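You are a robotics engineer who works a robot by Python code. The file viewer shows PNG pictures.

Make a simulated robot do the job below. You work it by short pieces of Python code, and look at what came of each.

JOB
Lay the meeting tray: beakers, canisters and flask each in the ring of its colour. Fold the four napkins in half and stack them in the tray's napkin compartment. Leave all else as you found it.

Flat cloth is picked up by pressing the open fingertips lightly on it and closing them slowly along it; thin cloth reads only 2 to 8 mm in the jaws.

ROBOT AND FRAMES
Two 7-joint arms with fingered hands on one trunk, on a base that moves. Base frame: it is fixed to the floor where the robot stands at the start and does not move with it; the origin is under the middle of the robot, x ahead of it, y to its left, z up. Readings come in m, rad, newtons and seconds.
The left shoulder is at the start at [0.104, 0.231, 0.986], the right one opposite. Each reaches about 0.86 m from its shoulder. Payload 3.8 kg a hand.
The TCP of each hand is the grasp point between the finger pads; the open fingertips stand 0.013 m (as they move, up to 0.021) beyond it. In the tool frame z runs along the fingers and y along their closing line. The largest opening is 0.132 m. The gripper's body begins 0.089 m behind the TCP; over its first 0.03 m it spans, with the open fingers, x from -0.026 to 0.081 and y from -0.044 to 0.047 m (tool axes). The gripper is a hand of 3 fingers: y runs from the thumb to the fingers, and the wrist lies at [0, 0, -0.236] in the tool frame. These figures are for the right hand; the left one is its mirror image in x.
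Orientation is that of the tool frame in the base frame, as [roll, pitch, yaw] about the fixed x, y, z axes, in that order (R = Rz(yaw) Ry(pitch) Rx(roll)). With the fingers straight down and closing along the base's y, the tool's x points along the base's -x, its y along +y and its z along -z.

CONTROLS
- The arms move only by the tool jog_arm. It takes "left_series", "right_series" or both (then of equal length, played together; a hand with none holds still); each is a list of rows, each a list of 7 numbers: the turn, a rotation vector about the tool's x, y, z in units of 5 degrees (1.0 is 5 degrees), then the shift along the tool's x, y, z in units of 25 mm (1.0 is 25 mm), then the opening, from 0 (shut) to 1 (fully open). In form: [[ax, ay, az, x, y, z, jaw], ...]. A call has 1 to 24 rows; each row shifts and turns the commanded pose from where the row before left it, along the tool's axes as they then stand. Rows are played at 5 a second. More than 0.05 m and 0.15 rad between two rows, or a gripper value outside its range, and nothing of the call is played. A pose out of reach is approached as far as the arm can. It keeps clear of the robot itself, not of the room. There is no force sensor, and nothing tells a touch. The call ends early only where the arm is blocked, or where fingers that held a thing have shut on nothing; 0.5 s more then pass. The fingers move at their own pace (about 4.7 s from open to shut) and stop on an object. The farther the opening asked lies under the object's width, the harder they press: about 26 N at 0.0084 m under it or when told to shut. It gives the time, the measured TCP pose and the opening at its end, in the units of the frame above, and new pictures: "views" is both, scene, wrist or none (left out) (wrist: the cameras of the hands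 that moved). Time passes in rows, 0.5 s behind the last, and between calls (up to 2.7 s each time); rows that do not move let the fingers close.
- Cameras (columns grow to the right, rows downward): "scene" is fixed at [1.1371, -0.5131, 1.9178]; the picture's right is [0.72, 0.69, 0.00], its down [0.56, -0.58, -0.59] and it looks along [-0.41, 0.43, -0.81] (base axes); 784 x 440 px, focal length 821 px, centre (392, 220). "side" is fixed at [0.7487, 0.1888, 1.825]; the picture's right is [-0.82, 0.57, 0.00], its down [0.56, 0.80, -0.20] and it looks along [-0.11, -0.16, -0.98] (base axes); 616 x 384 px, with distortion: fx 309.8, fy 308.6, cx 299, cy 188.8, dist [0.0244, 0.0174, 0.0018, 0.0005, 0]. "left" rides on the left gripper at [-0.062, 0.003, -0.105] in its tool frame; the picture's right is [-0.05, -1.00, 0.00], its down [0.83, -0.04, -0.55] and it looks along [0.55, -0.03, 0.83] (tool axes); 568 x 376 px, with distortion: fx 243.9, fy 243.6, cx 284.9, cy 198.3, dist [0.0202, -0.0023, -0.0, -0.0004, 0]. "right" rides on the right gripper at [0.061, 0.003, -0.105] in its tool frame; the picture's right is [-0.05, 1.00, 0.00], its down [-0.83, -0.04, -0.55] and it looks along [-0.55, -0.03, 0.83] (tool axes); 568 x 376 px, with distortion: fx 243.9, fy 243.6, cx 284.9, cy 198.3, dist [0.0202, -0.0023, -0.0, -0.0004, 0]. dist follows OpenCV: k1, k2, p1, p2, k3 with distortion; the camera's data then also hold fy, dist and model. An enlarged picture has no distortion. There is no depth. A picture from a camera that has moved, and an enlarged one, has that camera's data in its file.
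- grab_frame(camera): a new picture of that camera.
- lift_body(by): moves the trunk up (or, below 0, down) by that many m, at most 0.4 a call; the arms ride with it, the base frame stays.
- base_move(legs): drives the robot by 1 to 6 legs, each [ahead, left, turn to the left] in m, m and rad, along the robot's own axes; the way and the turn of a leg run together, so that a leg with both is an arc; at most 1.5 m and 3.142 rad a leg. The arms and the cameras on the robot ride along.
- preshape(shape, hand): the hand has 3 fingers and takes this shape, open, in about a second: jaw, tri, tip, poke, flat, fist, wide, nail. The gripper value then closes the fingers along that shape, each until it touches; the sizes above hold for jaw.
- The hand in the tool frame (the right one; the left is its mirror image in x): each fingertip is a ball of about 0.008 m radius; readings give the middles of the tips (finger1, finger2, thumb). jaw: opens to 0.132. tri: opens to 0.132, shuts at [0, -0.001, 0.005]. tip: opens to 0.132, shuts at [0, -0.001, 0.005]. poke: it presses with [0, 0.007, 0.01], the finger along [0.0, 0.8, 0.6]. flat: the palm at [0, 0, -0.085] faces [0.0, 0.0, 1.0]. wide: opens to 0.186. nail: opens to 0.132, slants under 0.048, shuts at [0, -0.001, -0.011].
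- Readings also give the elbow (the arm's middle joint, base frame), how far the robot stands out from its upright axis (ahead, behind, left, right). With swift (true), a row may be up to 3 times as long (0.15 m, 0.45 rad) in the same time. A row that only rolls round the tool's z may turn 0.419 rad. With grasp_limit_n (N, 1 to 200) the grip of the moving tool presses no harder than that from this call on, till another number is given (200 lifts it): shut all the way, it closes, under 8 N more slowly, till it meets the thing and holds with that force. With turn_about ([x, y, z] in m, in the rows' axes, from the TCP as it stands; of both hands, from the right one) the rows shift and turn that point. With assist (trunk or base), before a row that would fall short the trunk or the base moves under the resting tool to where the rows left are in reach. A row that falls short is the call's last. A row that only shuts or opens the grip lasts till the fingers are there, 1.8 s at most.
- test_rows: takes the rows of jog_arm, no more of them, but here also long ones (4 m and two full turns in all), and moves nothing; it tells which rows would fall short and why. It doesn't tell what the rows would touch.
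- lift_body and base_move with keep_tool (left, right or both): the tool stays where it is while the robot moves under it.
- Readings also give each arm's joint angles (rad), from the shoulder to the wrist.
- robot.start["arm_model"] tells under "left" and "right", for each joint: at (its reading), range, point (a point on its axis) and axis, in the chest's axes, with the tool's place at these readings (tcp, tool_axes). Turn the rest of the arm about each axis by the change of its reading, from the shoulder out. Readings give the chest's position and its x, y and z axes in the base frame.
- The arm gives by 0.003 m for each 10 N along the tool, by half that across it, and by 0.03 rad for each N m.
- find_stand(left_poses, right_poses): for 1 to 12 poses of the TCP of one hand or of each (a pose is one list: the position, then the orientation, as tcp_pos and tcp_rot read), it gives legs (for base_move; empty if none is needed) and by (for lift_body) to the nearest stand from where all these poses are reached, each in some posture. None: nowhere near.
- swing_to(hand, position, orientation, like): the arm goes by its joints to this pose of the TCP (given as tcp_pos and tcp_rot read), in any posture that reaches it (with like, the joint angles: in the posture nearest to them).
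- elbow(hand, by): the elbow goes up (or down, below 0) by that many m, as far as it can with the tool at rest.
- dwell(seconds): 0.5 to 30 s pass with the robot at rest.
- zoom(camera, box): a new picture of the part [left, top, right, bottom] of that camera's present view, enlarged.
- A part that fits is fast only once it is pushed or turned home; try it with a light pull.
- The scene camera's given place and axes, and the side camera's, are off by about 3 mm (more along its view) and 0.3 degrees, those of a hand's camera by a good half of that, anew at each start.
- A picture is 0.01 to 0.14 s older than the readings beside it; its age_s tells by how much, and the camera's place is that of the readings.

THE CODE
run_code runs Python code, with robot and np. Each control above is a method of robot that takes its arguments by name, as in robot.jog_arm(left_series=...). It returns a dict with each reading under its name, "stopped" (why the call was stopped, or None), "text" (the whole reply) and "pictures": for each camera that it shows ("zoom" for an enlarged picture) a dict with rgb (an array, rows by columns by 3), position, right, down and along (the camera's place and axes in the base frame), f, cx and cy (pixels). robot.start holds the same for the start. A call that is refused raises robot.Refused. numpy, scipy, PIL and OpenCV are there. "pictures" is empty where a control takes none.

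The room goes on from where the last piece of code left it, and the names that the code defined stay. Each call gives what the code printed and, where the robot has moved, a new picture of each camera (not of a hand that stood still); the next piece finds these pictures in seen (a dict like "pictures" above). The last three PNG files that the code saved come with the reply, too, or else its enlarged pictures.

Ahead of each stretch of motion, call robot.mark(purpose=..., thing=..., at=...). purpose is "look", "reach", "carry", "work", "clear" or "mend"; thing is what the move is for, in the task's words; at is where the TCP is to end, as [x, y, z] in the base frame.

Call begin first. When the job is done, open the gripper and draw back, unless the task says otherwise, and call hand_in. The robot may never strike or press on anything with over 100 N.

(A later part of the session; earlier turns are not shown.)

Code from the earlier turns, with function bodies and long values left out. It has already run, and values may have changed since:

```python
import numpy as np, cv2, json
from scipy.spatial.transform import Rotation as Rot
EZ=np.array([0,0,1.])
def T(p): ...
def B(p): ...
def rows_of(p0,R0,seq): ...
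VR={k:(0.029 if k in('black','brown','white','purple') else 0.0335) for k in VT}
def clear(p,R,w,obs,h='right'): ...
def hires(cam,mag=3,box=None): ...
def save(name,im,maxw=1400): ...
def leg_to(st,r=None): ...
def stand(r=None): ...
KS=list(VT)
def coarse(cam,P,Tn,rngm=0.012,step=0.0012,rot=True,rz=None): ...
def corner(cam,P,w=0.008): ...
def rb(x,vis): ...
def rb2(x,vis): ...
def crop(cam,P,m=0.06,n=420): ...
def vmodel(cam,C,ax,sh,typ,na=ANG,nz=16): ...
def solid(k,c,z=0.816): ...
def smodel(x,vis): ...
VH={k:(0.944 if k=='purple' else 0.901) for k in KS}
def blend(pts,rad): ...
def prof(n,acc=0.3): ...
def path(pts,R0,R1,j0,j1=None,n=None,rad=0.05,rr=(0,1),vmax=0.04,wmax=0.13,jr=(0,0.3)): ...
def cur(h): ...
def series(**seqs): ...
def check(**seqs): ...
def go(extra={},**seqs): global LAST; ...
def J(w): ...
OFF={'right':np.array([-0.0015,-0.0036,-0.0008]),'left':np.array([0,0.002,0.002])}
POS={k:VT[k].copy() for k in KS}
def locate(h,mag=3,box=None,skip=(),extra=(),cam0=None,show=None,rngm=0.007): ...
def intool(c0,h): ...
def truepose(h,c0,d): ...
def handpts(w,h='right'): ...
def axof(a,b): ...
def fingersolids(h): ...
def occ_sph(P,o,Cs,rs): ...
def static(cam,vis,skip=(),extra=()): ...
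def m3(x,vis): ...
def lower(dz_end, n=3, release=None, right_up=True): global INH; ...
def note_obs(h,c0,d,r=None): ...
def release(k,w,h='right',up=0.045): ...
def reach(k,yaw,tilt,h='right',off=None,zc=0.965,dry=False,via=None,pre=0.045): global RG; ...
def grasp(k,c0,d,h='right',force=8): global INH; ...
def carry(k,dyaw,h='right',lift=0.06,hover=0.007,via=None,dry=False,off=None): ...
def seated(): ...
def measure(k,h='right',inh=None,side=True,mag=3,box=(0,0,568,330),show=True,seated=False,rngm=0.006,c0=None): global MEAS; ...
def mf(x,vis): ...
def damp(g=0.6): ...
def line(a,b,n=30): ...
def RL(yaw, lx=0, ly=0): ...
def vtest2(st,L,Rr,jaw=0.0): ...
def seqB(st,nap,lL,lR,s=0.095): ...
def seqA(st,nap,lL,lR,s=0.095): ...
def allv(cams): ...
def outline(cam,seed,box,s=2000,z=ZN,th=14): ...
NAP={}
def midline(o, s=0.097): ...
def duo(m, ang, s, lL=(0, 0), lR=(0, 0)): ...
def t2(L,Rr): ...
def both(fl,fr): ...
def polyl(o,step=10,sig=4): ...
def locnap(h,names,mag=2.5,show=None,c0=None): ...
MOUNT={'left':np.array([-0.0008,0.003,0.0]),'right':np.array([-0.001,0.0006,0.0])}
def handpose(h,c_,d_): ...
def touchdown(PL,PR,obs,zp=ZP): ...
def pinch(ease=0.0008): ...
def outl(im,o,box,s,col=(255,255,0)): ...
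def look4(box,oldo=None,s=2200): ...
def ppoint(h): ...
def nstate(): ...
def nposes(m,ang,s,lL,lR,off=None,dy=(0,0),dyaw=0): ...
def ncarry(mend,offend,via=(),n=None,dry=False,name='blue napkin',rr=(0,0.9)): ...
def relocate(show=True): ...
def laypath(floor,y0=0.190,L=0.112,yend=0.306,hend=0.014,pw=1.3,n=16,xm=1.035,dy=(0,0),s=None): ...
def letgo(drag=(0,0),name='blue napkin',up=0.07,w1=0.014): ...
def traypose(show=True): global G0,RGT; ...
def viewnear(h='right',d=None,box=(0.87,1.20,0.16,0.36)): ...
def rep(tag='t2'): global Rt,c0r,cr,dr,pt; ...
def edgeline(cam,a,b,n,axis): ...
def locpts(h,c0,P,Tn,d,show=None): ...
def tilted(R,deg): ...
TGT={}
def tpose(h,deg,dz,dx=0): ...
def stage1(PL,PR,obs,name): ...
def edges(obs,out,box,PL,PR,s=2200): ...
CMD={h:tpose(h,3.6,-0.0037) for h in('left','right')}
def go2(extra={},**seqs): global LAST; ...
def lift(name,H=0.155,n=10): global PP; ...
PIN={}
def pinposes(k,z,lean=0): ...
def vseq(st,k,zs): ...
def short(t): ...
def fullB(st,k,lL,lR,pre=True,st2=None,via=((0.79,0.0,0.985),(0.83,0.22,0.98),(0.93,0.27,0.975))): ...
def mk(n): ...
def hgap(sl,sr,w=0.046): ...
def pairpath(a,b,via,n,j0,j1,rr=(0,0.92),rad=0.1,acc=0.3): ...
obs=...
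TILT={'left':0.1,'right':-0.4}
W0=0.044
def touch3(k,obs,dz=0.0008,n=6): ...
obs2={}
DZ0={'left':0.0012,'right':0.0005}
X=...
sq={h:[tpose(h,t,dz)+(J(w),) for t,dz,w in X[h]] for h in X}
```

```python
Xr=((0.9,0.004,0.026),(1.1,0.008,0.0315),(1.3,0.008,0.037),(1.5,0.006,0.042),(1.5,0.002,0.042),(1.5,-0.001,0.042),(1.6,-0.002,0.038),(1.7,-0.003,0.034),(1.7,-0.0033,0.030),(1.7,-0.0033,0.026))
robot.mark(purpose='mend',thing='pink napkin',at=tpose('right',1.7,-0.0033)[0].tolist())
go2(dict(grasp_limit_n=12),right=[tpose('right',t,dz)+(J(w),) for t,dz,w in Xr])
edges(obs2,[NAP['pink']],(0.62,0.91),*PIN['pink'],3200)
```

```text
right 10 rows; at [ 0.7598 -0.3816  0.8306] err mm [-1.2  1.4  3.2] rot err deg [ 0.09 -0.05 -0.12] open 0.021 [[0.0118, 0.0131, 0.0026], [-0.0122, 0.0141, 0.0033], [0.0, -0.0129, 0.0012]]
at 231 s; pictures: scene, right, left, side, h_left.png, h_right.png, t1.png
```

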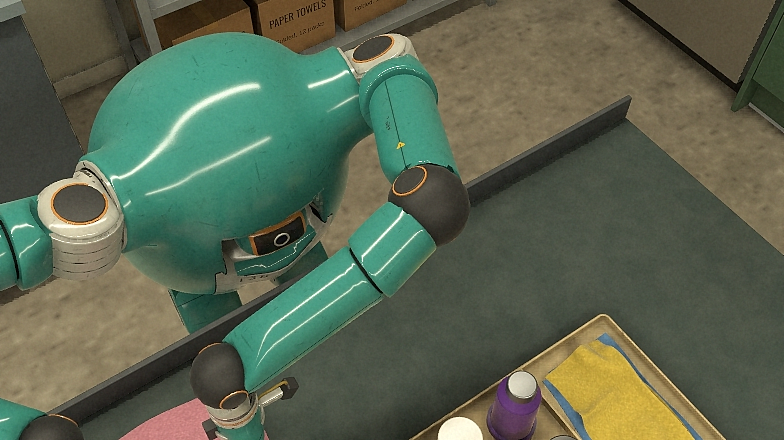

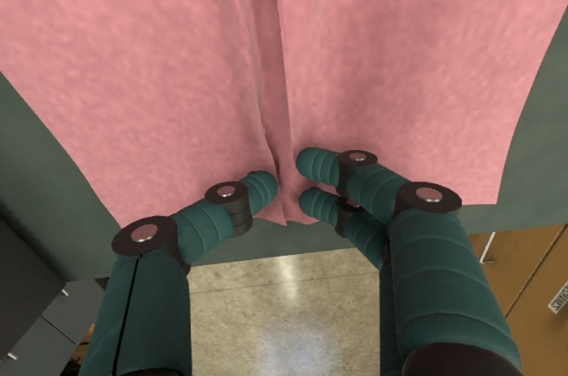

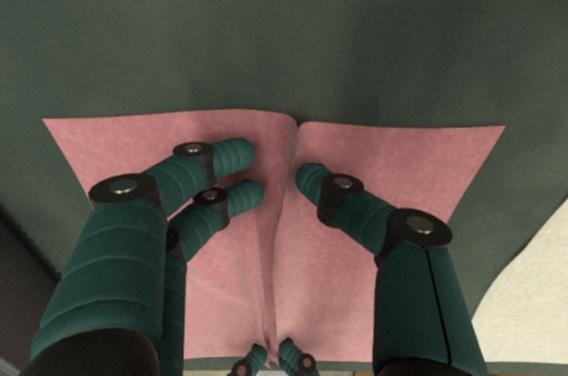

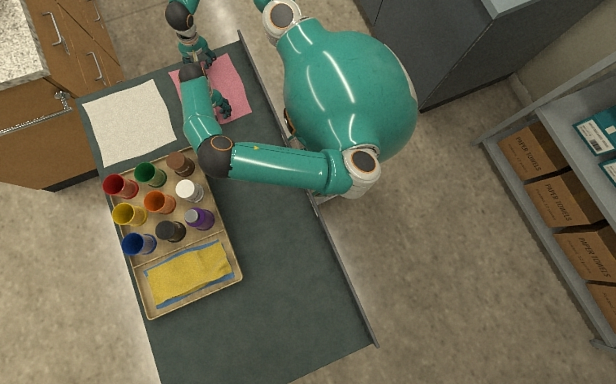

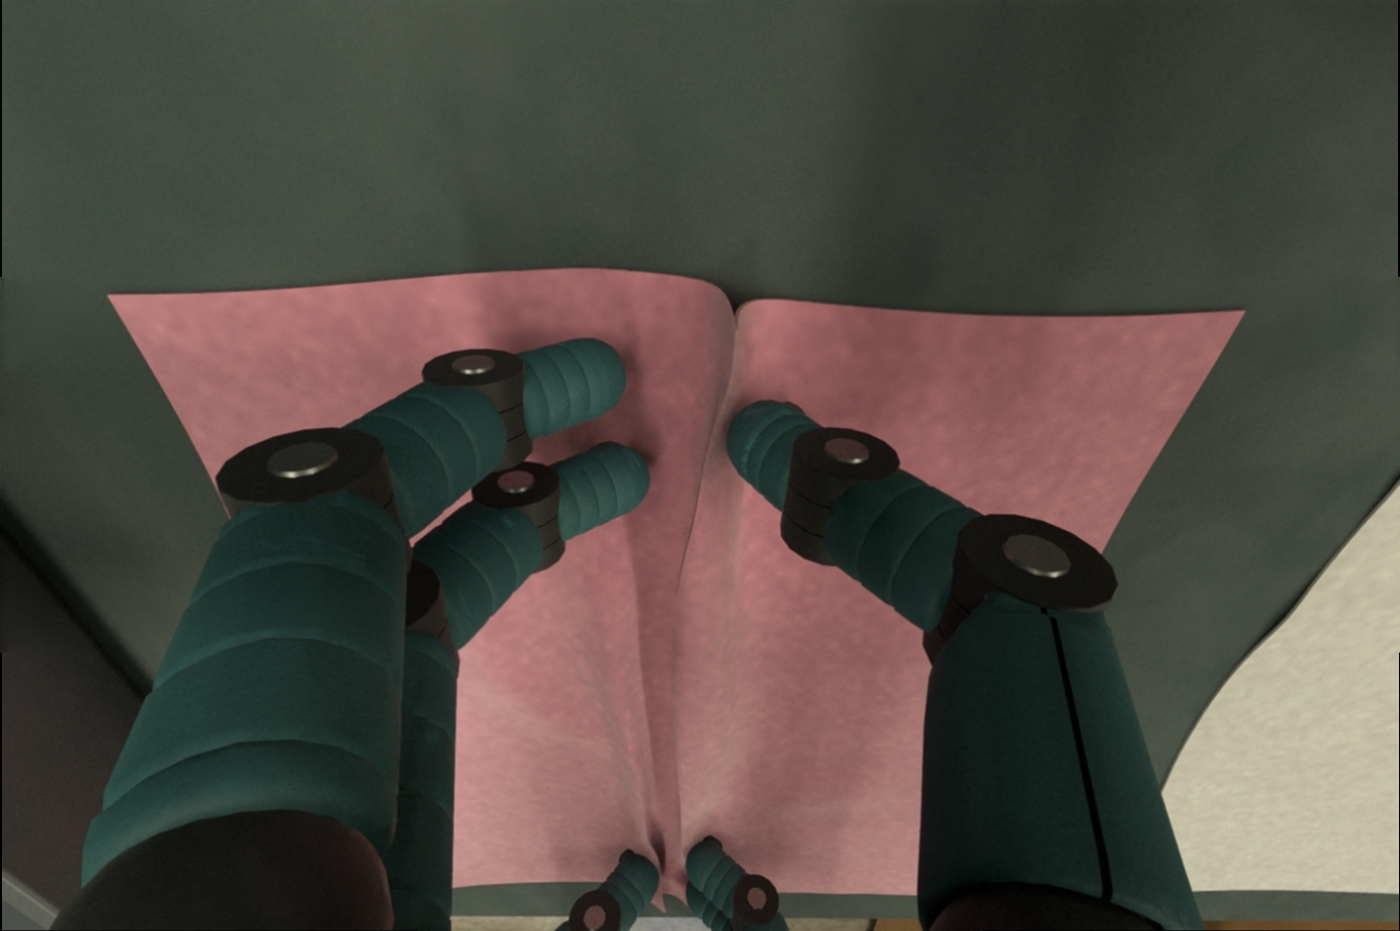

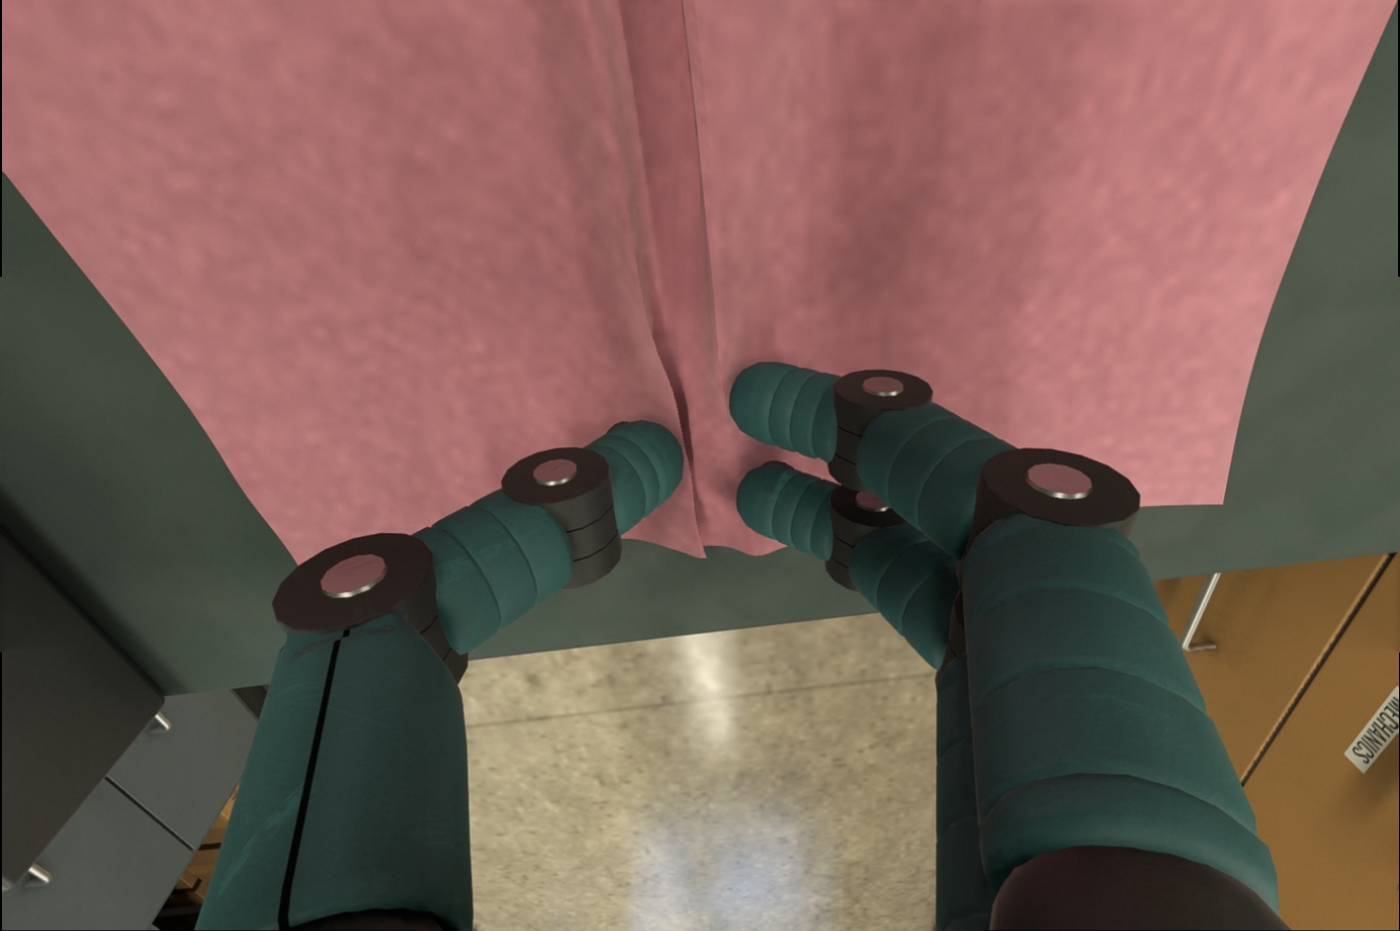

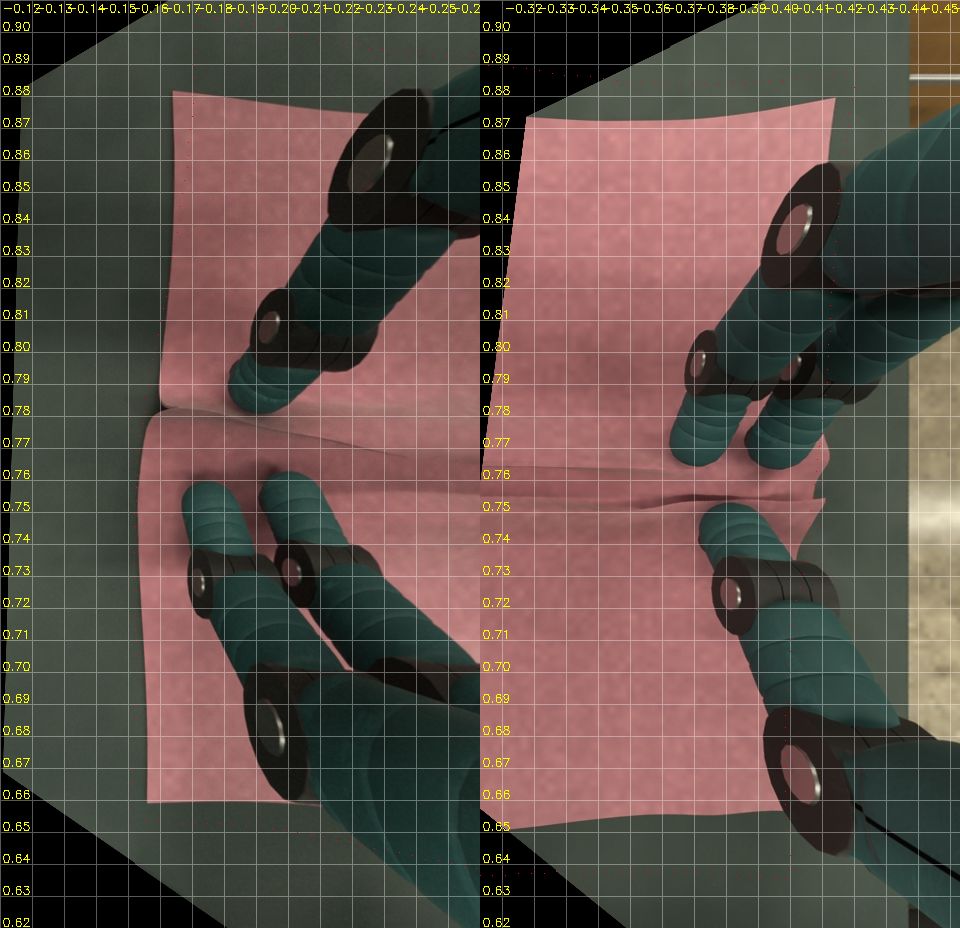

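```python
X={'left':((0.6,-0.001,0.018),(0.6,-0.0013,0.014),(0.6,-0.0013,0.009),(0.6,-0.001,0),(0.6,-0.0005,0)),'right':((1.0,-0.0033,0.021),(0.5,-0.0033,0.016),(0.3,-0.0033,0.010),(0.3,-0.003,0),(0.3,-0.0025,0))}
sq={h:[tpose(h,t,dz)+(J(w),) for t,dz,w in X[h]] for h in X}
robot.mark(purpose='reach',thing='pink napkin',at=sq['right'][-1][0].tolist())
go2(dict(grasp_limit_n=10),**sq)
edges(obs2,[NAP['pink']],(0.62,0.91),*PIN['pink'],3200)
```

```text
left 5 rows; at [ 0.77   -0.1984  0.8298] err mm [-2.4  0.3  3. ] rot err deg [-0.25  0.2  -0.03] open 0.0125 [[-0.0124, 0.0172, 0.0045], [0.0116, 0.0079, 0.0031], [0.0001, -0.0048, 0.0]]
right 5 rows; at [ 0.7629 -0.3818  0.8312] err mm [1.6 1.1 2.9] rot err deg [-0.02 -0.7  -0.01] open 0.0098 [[0.0121, 0.0079, 0.0024], [-0.0113, 0.0115, 0.0032], [0.0002, -0.0059, 0.0006]]
at 233 s; pictures: scene, right, left, side, h_left.png, h_right.png, t1.png
```

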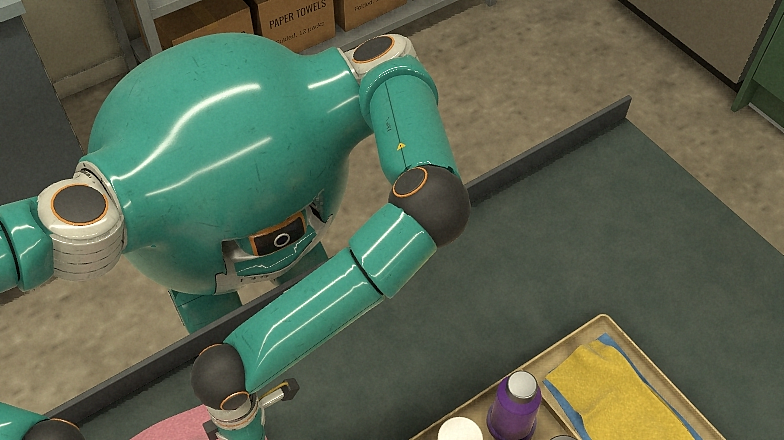

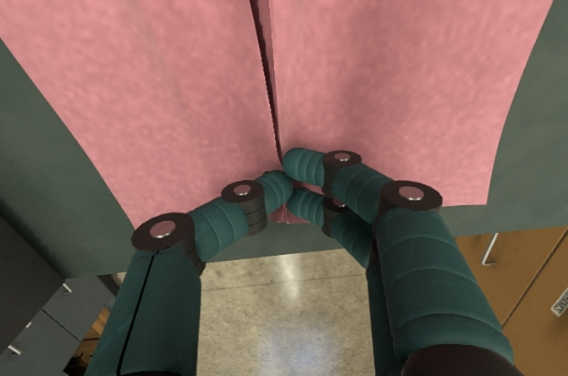

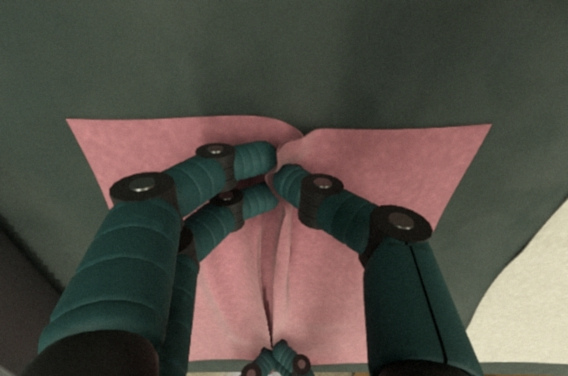

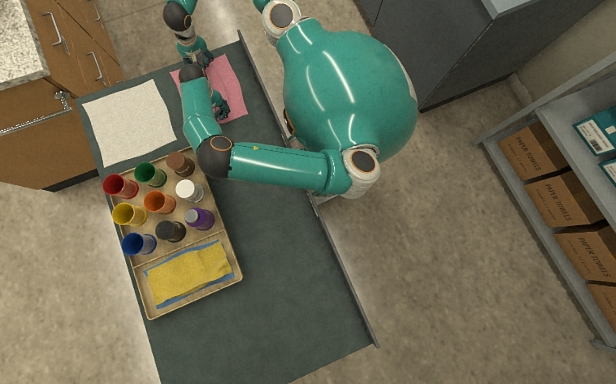

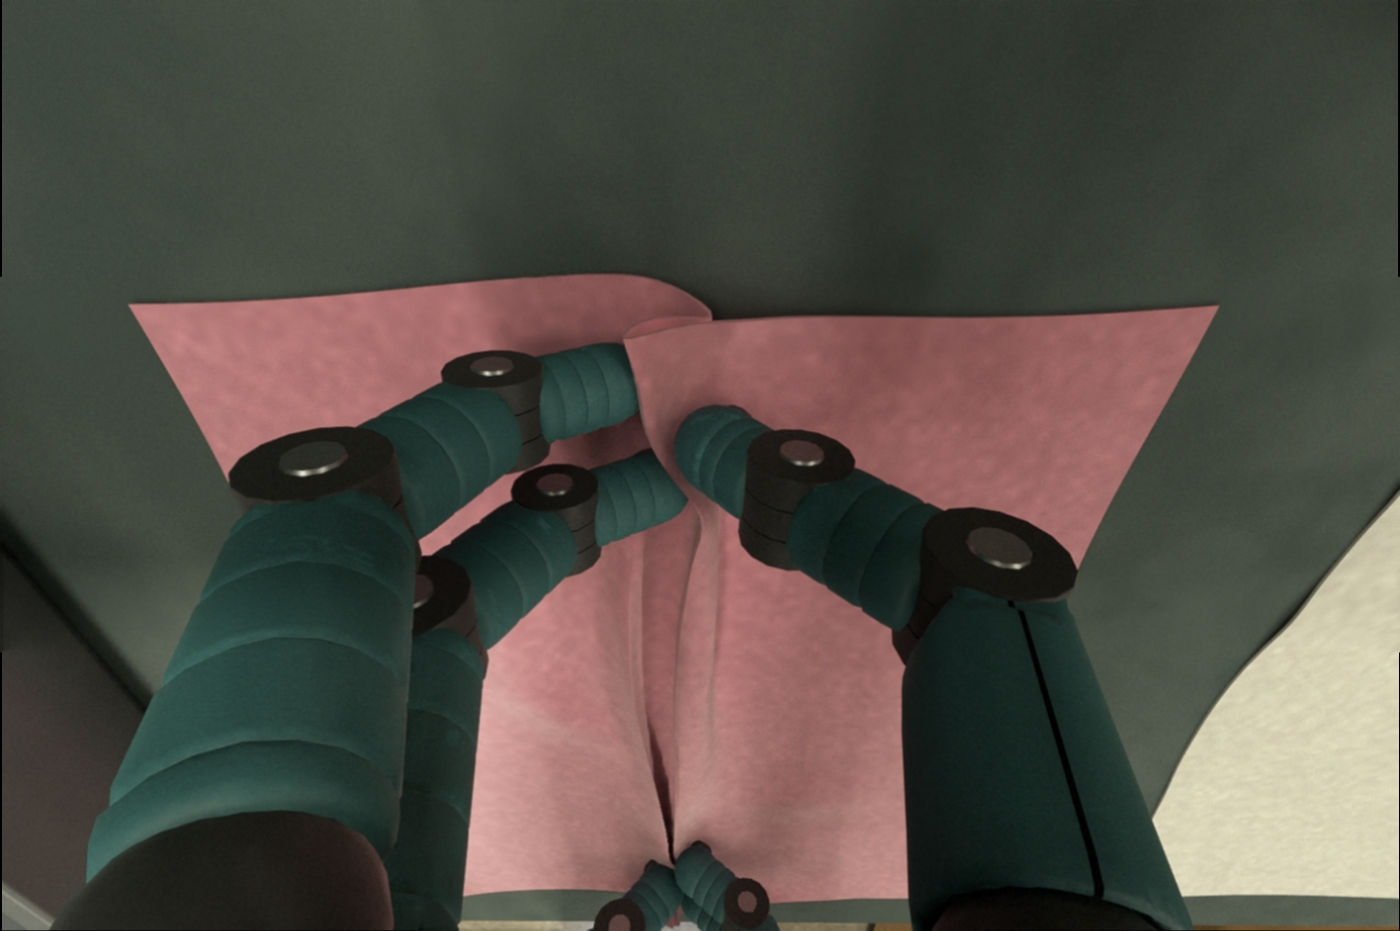

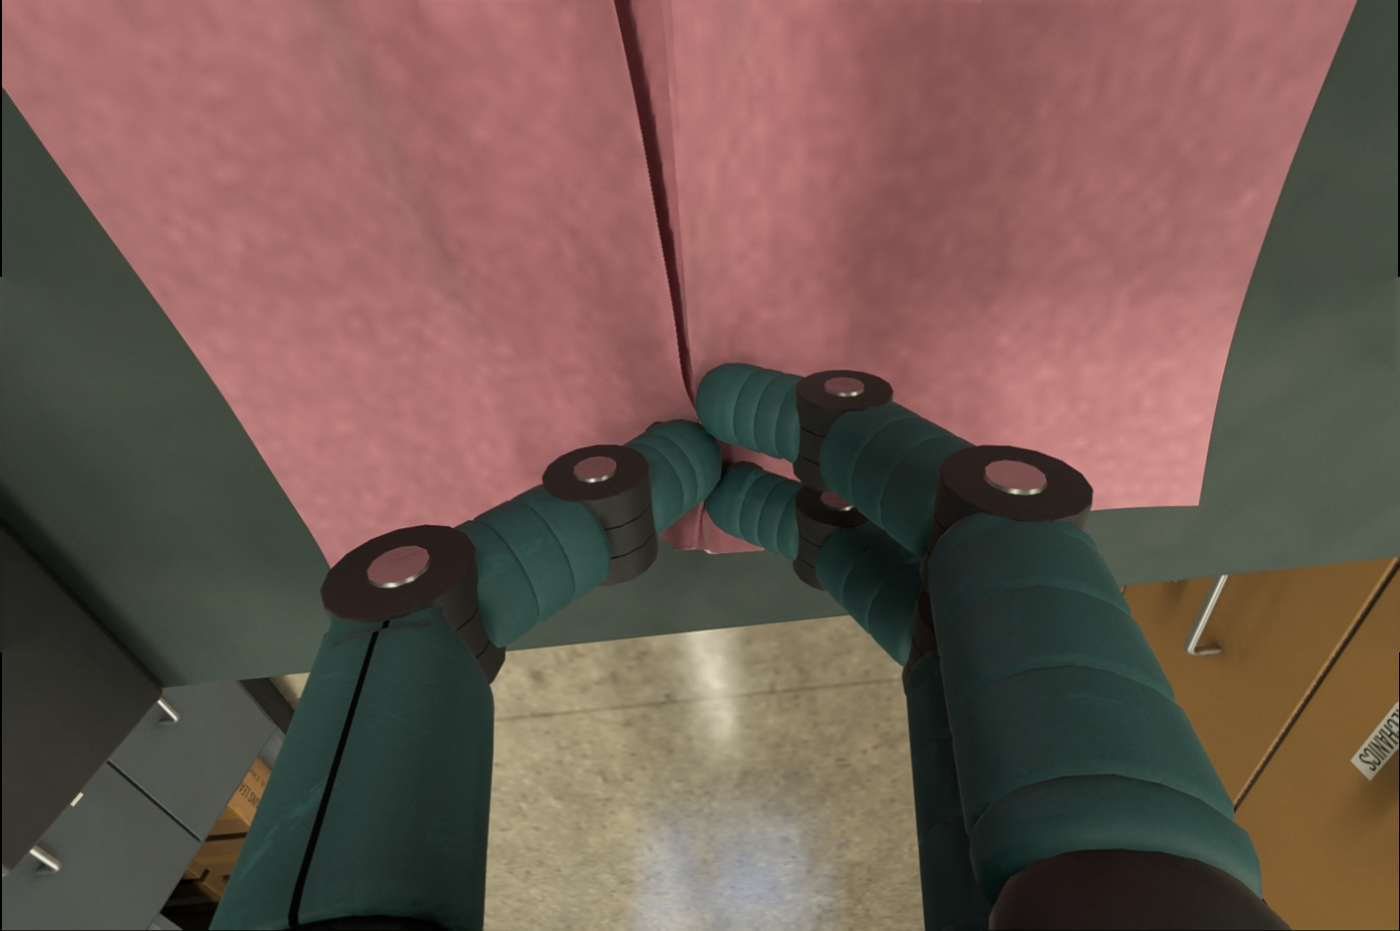

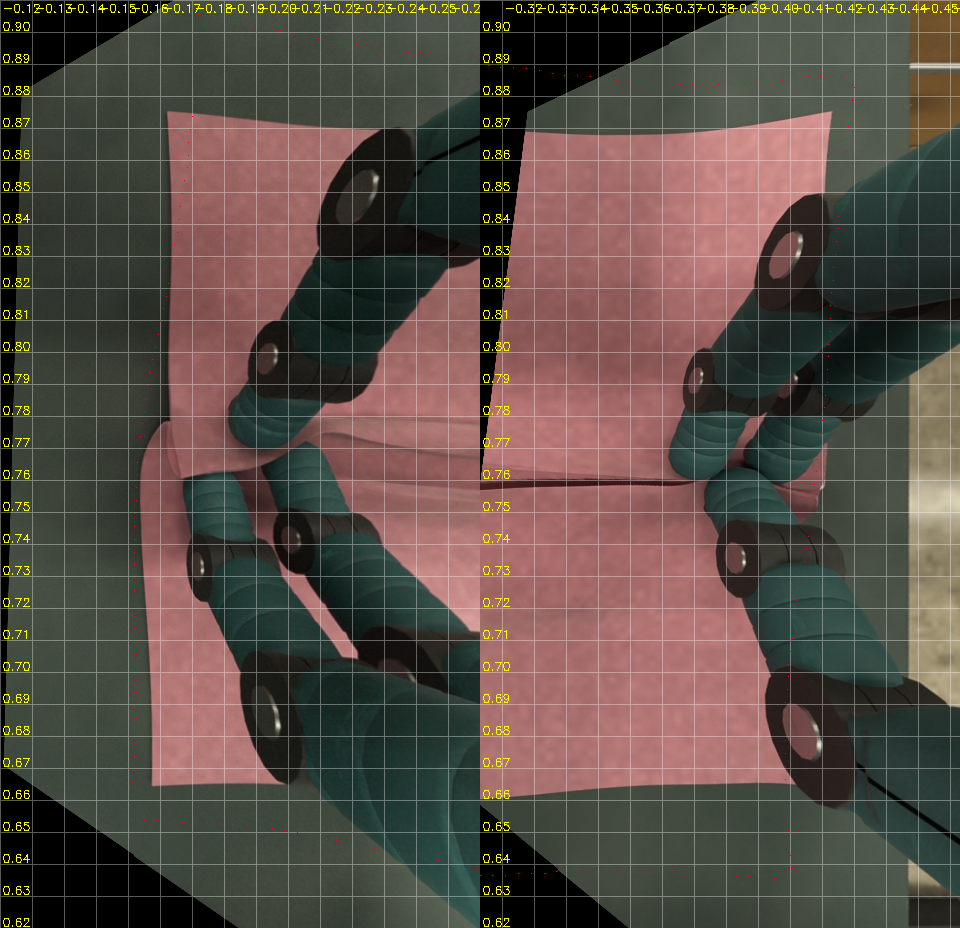

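```python
sq={h:[(CMD[h][0]+EZ*z,CMD[h][1],0) for z in(0.004,0.011,0.021,0.033)] for h in('left','right')}
robot.mark(purpose='work',thing='pink napkin',at=(CMD['right'][0]+EZ*0.16).tolist())
go2(**sq)
save('t1',hires('left',2.5));save('t2',hires('right',2.5))
```

```text
left 4 rows; at [ 0.7719 -0.1983  0.8599] err mm [-0.5  0.4  0.1] rot err deg [-0.27 -0.15 -0.08] open 0.0022 [[-0.0119, 0.0075, 0.0042], [0.012, 0.0069, 0.0055], [-0.0005, -0.005, 0.0025]]
right 4 rows; at [ 0.7606 -0.3823  0.8614] err mm [-0.7  0.7  0.1] rot err deg [-0.04 -0.18 -0.12] open 0.0013 [[0.0121, 0.0027, 0.003], [-0.0117, 0.0075, 0.004], [0.0, -0.0042, 0.0017]]
at 235 s; pictures: scene, right, left, side, t1.png, t2.png
```

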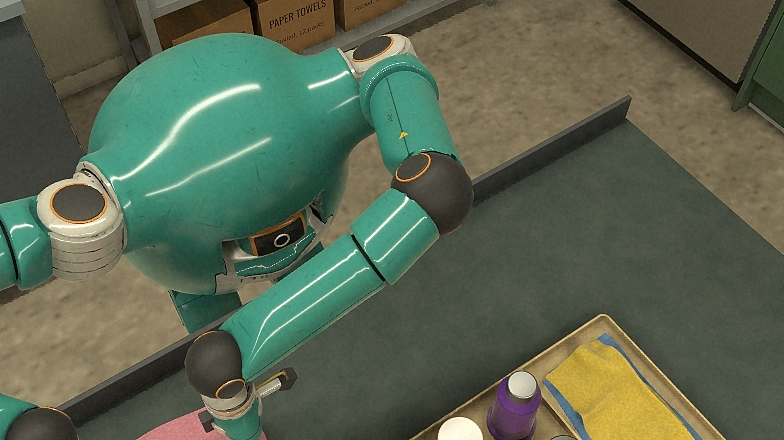

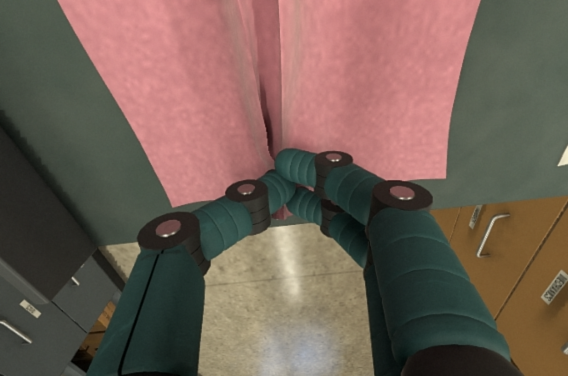

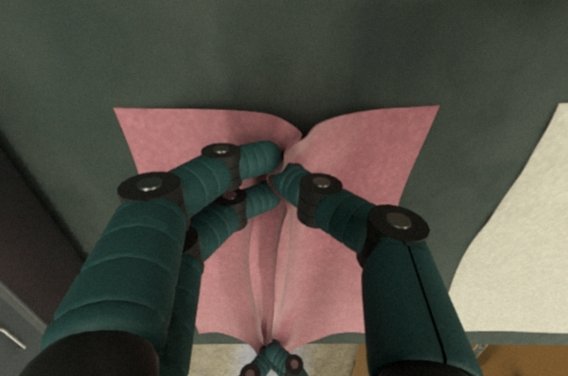

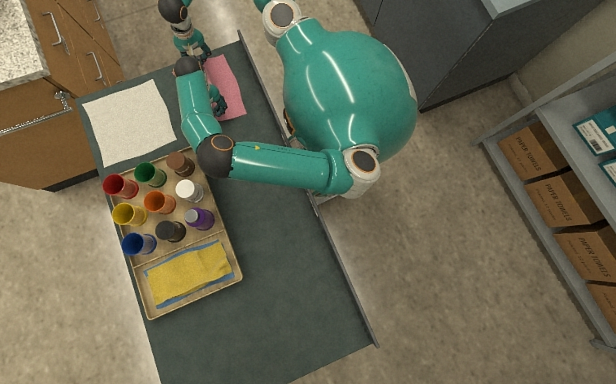

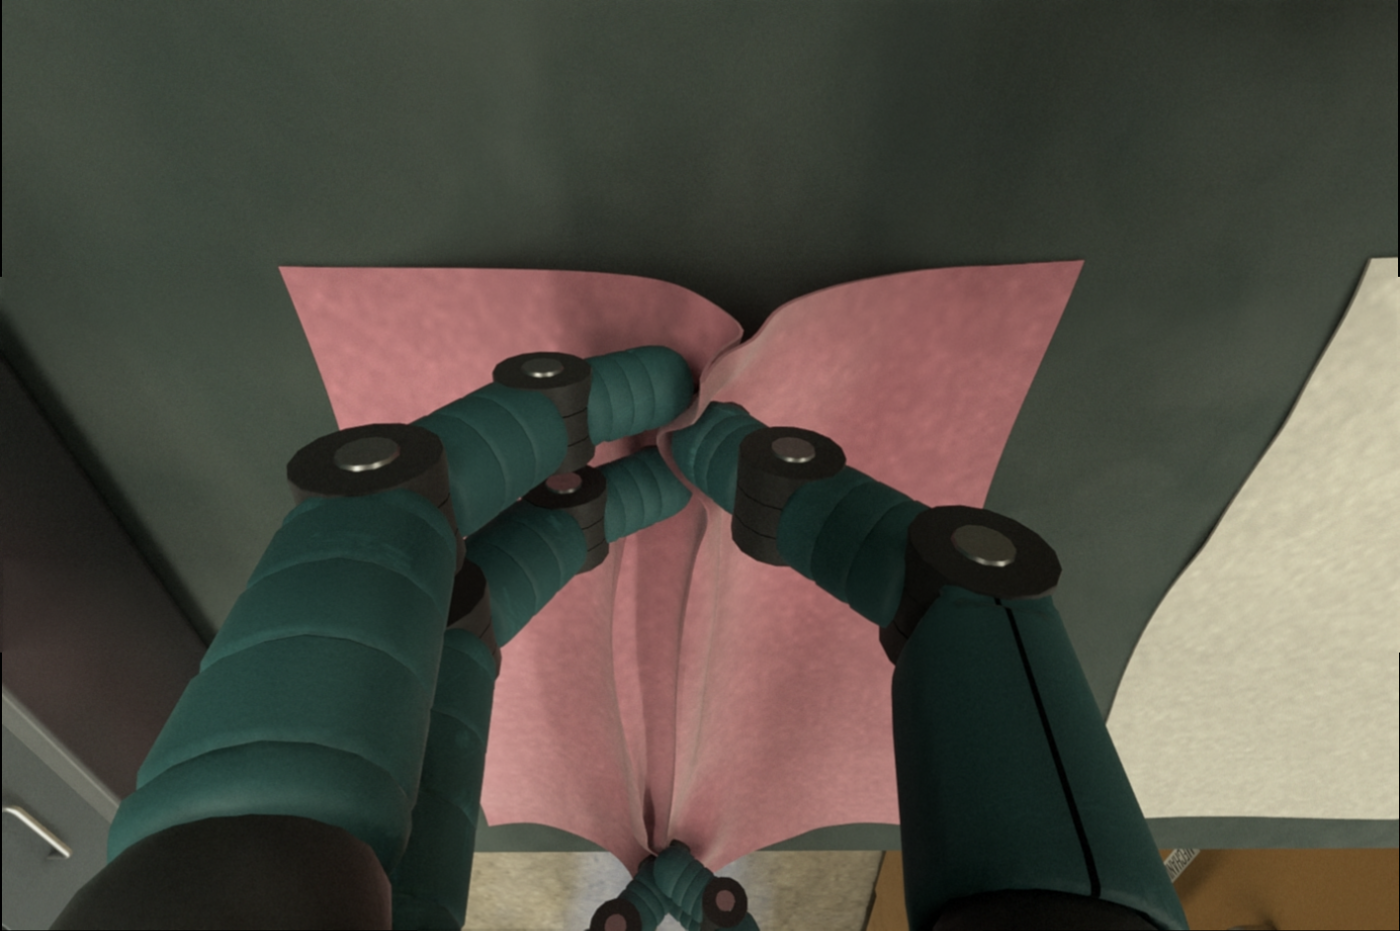

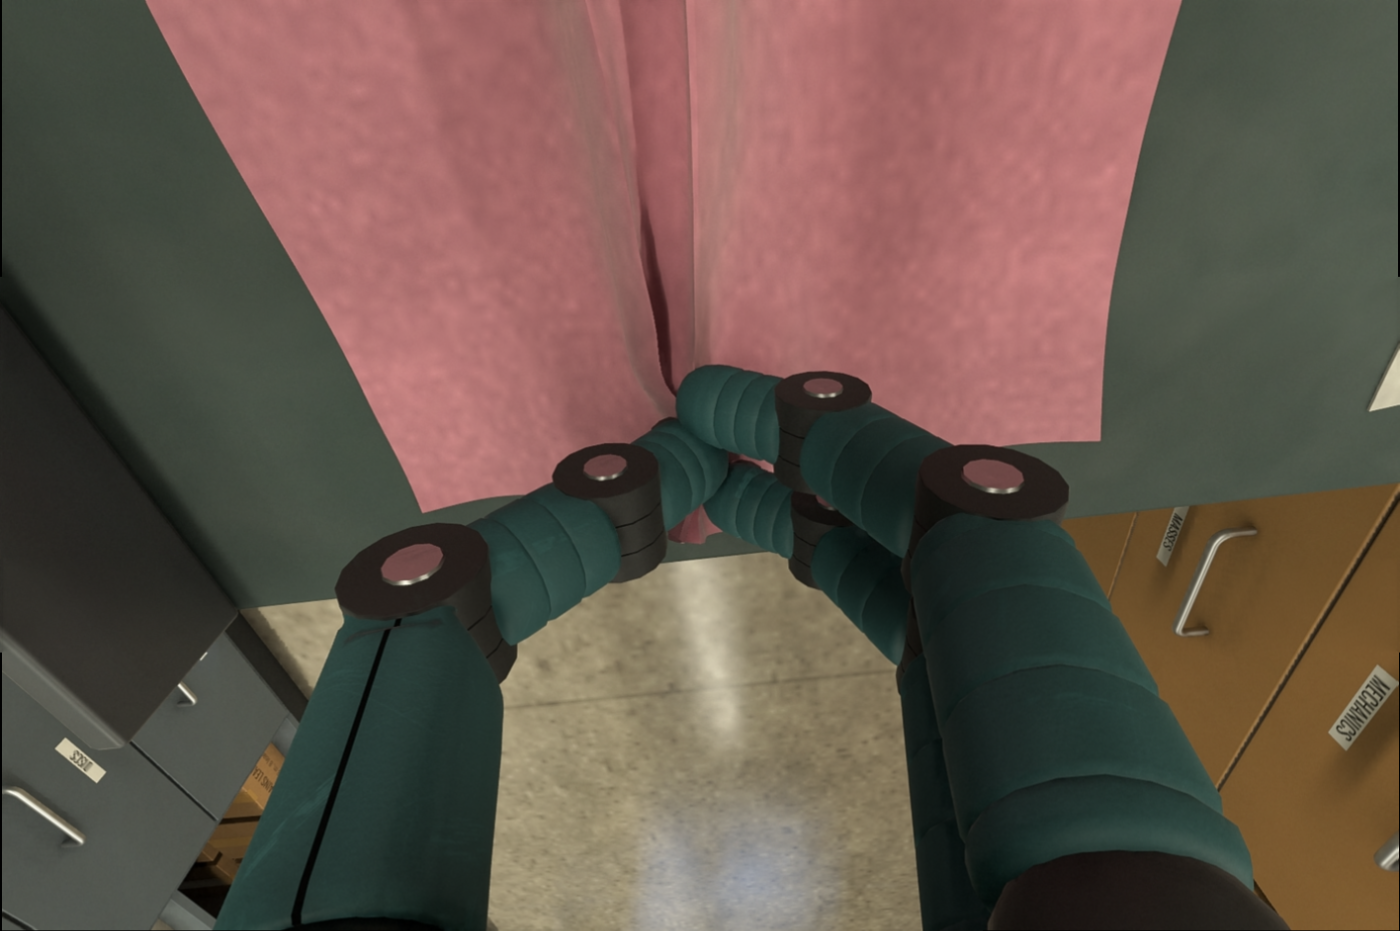

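```python
lift('pink napkin',H=0.122,n=8)
STL=(0.41,0.21,0)
robot.mark(purpose='carry',thing='pink napkin',at=B([0.938,0.306,0.855]).tolist())
LAST=robot.base_move(legs=[leg_to((0.41,0.215,0))]);print(LAST['stopped'],stand(),nstate())
def wrap(a): return (a+180)%360-180
def clothclear(m,ang,L=0.13,hang=0.125):
    d=np.array([np.cos(np.radians(ang)),np.sin(np.radians(ang))]);best=9
    for k in KS:
        if m[2]-hang>VH[k]+0.012: continue
        v=POS[k][:2]-m[:2];t=np.clip(v@d,-L,L);best=min(best,np.linalg.norm(v-t*d)-VR[k])
    return best
def carry2(mend,aend,lL,lR,offend,via=(),n=24,rr=(0,0.9),name='',dry=False,rad=0.1):
    m0,a0,s=nstate();a0=wrap(a0);C=blend([m0]+list(via)+[mend],rad);L=np.r_[0,np.cumsum(np.linalg.norm(np.diff(C,axis=0),axis=1))]
    E={h:Rot.from_matrix(x[1].T@cur(h)[1]).as_rotvec() for h,x in zip(('left','right'),nposes(m0,a0,s,(0,0),(0,0)))}
    sl=[];sr=[];cc=[];lL=np.array(lL,float);lR=np.array(lR,float)
    for t in prof(n,0.3):
        m=np.array([np.interp(t*L[-1],L,C[:,i]) for i in range(3)]);u=np.clip((t-rr[0])/(rr[1]-rr[0]),0,1);u=0.7*u+0.3*u*u*(3-2*u)
        off={h:OFF[h]*(1-t)+offend[h]*t for h in OFF};an=a0+(aend-a0)*u
        a,b=nposes(m,an,s,lL*t,lR*t,off);cc.append(clothclear(m,an))
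        sl.append((a[0],a[1]@Rot.from_rotvec(E['left']*(1-t)).as_matrix(),0));sr.append((b[0],b[1]@Rot.from_rotvec(E['right']*(1-t)).as_matrix(),0))
    tail=[nposes([1.035,y,z],aend,s,lL,lR,offend) for y,z in((0.195,0.945),(0.24,0.91),(0.312,0.845),(0.335,0.92))]
    r=np.array(rows_of(*cur('right'),sr)+rows_of(*cur('left'),sl));ms=np.linalg.norm(r[:,3:6],axis=1).max()*0.025;mr=np.radians(np.linalg.norm(r[:,:3],axis=1).max()*5)
    t=check(left=sl,right=sr);t2=check(left=sl[1::2]+[sl[-1]]+[x[0]+(0,) for x in tail],right=sr[1::2]+[sr[-1]]+[x[1]+(0,) for x in tail])
    cl=min((clear(pp+offend[h],RR_,0.01,POS,h) for h,sq in(('left',sl),('right',sr)) for pp,RR_,jj in sq),key=lambda x:x[0])
    print(t[:300],'|',t2[:300],cl,'cloth',round(min(cc),3),'steps',round(ms,3),round(mr,3),'gap',hgap(sl,sr,0.01).min())
    if dry or 'every row' not in t or 'every row' not in t2 or cl[0]<0.012 or min(cc)<0.03 or ms>0.049 or mr>0.149: return False
    robot.mark(purpose='carry',thing=name,at=tail[2][1][0].tolist())
    go(left=sl,right=sr);OFF.update(offend);return True
LB,RB_=(-15,15),(-3,15);offB={'left':B([.005,.005,.002]),'right':B([.003,-.005,-.001])}
carry2([1.035,0.208,0.972],0,LB,RB_,offB,via=[[0.80,0.16,0.98],[0.93,0.25,0.978]],n=22,rr=(0.05,0.92),dry=True)
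save('t1',np.hstack([hires('left',1.25)['rgb'][:460],hires('right',1.25)['rgb'][:460]]));save('t2',hires('scene',2,(200,200,592,440)))
```

```text
left 8 rows; at [ 0.7721 -0.1979  0.9853] err mm [-0.3  0.8  0.5] rot err deg [ 0.04  0.23 -0.03] open 0.0007 [[-0.0119, 0.0075, 0.0042], [0.012, 0.0069, 0.0055], [-0.0001, -0.0039, 0.0027]]
right 8 rows; at [ 0.7607 -0.3824  0.9866] err mm [-0.6  0.6  0.3] rot err deg [ 0.1   0.04 -0.01] open 0.0 [[0.0123, 0.0023, 0.0025], [-0.0119, 0.0067, 0.0053], [-0.0002, -0.0032, 0.0024]]
{'left': array([0.    , 0.0016, 0.008 ]), 'right': array([0.    , 0.0007, 0.008 ])} (array([ 0.7675, -0.2908,  0.9772]), np.float64(86.18416088328755), np.float64(0.09687865159565077))
None (0.4105, 0.2254, -0.38) (array([ 0.7705, -0.0508,  0.9764]), np.float64(86.04782136261214), np.float64(0.09699767882695398))
every row is in reach | every row is in reach (np.float64(0.0434918004142993), 'purple') cloth 0.047 steps 0.031 0.115 gap 0.035
at 240 s; pictures: scene, right, left, side, t1.png, t2.png
```

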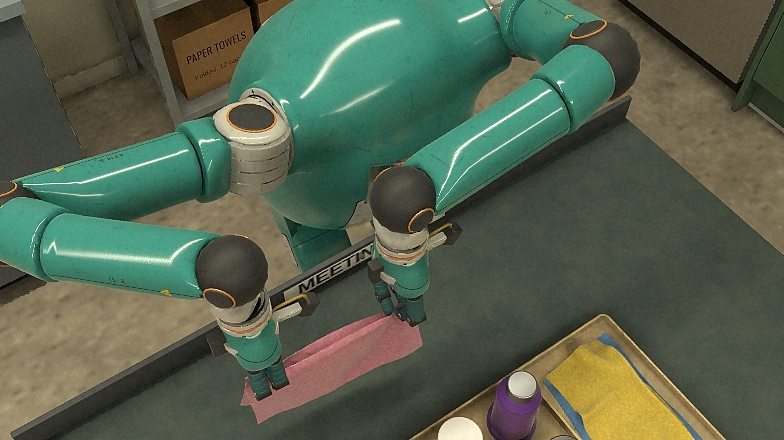

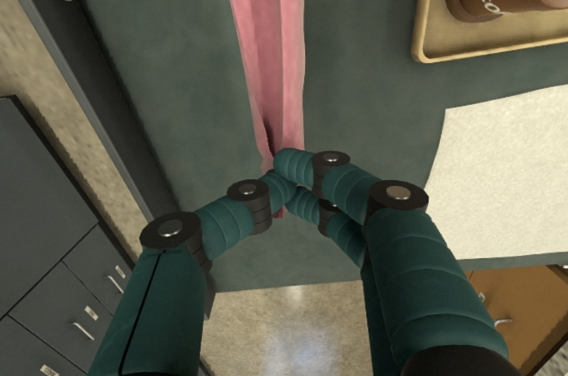

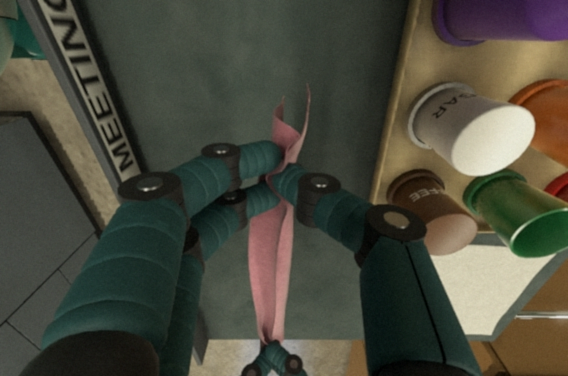

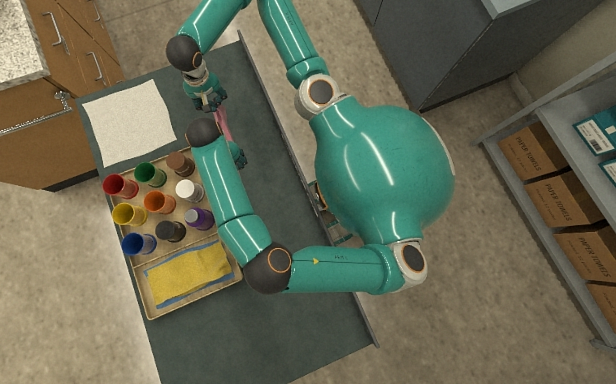

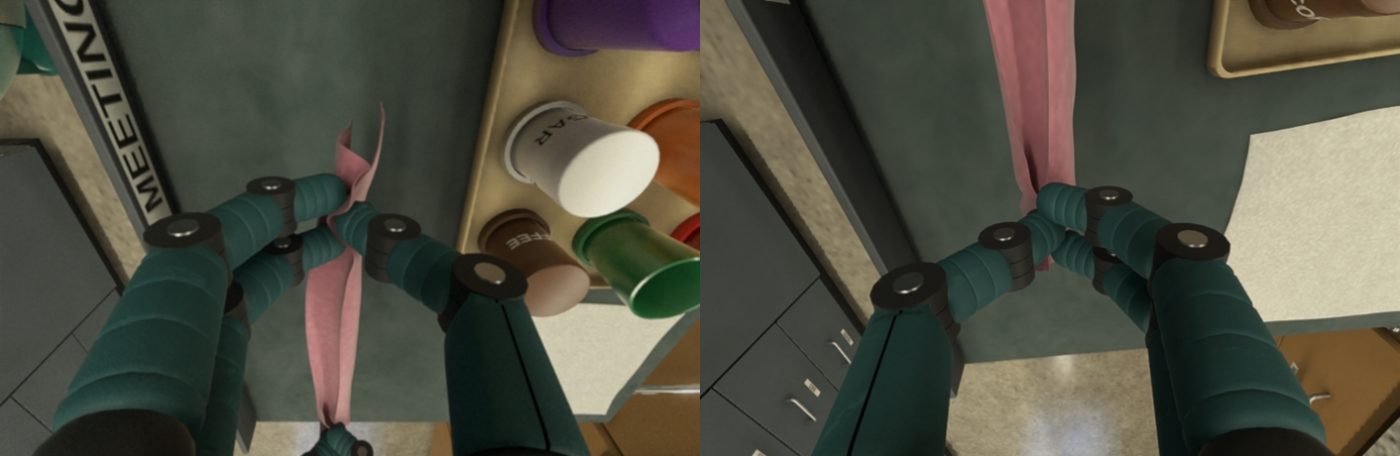

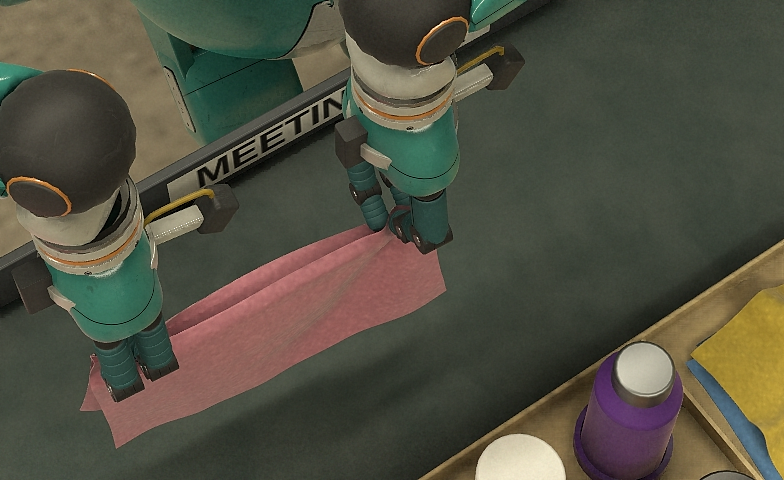

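```python
ok=carry2([1.035,0.208,0.972],0,LB,RB_,offB,via=[[0.80,0.16,0.98],[0.93,0.25,0.978]],n=20,rr=(0.05,0.92),name='pink napkin')
if ok:
    out={}
    for h in('left','right'):
        OFF[h]=OFF[h]-cur(h)[1]@MOUNT[h]
        c0,c,d=locate(h,2.5,(150,0,568,376),show='loc_'+h,rngm=0.009);pt,Rt=handpose(h,c0,d);OFF[h]=pt-cur(h)[0];note_obs(h,c0,d);out[h]=(c0,c,d)
    print({h:(T(OFF[h])*1000).round(1) for h in OFF},nstate())
    save('t1',hires('scene',3,(523,240,784,440)))
```

```text
every row is in reach | every row is in reach (np.float64(0.0434918004142993), 'purple') cloth 0.047 steps 0.034 0.127 gap 0.035
left 20 rows; at [1.1248 0.2046 0.9782] err mm [-0.1  1.2  0.3] deg 0.27 open 0.0006 q [2.269, 0.483, -1.396, 0.635, -1.342, 1.363, -0.915] elbow [0.82 0.42 1.15]
right 20 rows; at [0.9347 0.2172 0.9802] err mm [ 0.1  1.5 -0.3] deg 0.22 open 0.0 q [2.498, 0.564, -1.642, 1.302, 1.944, -1.712, 2.758] elbow [0.79 0.01 1.22]
cam left shift(table) mm [0.77 2.06 6.23] rot mrad [ 5.8 -5.  -4. ] n 487 med 0.243 in 0.68
cam right shift(table) mm [ 4.88 -4.51  1.68] rot mrad [ 0.4 -2.3 -1.7] n 247 med 0.18 in 0.81
{'right': array([ 4.1, -5. ,  1.6]), 'left': array([2.1, 5.8, 5.4])} (array([1.0341, 0.2098, 0.975 ]), np.float64(0.1498388070174002), np.float64(0.09494748438598086))
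at 246 s; pictures: scene, right, left, side, loc_left.png, loc_right.png, t1.png
```

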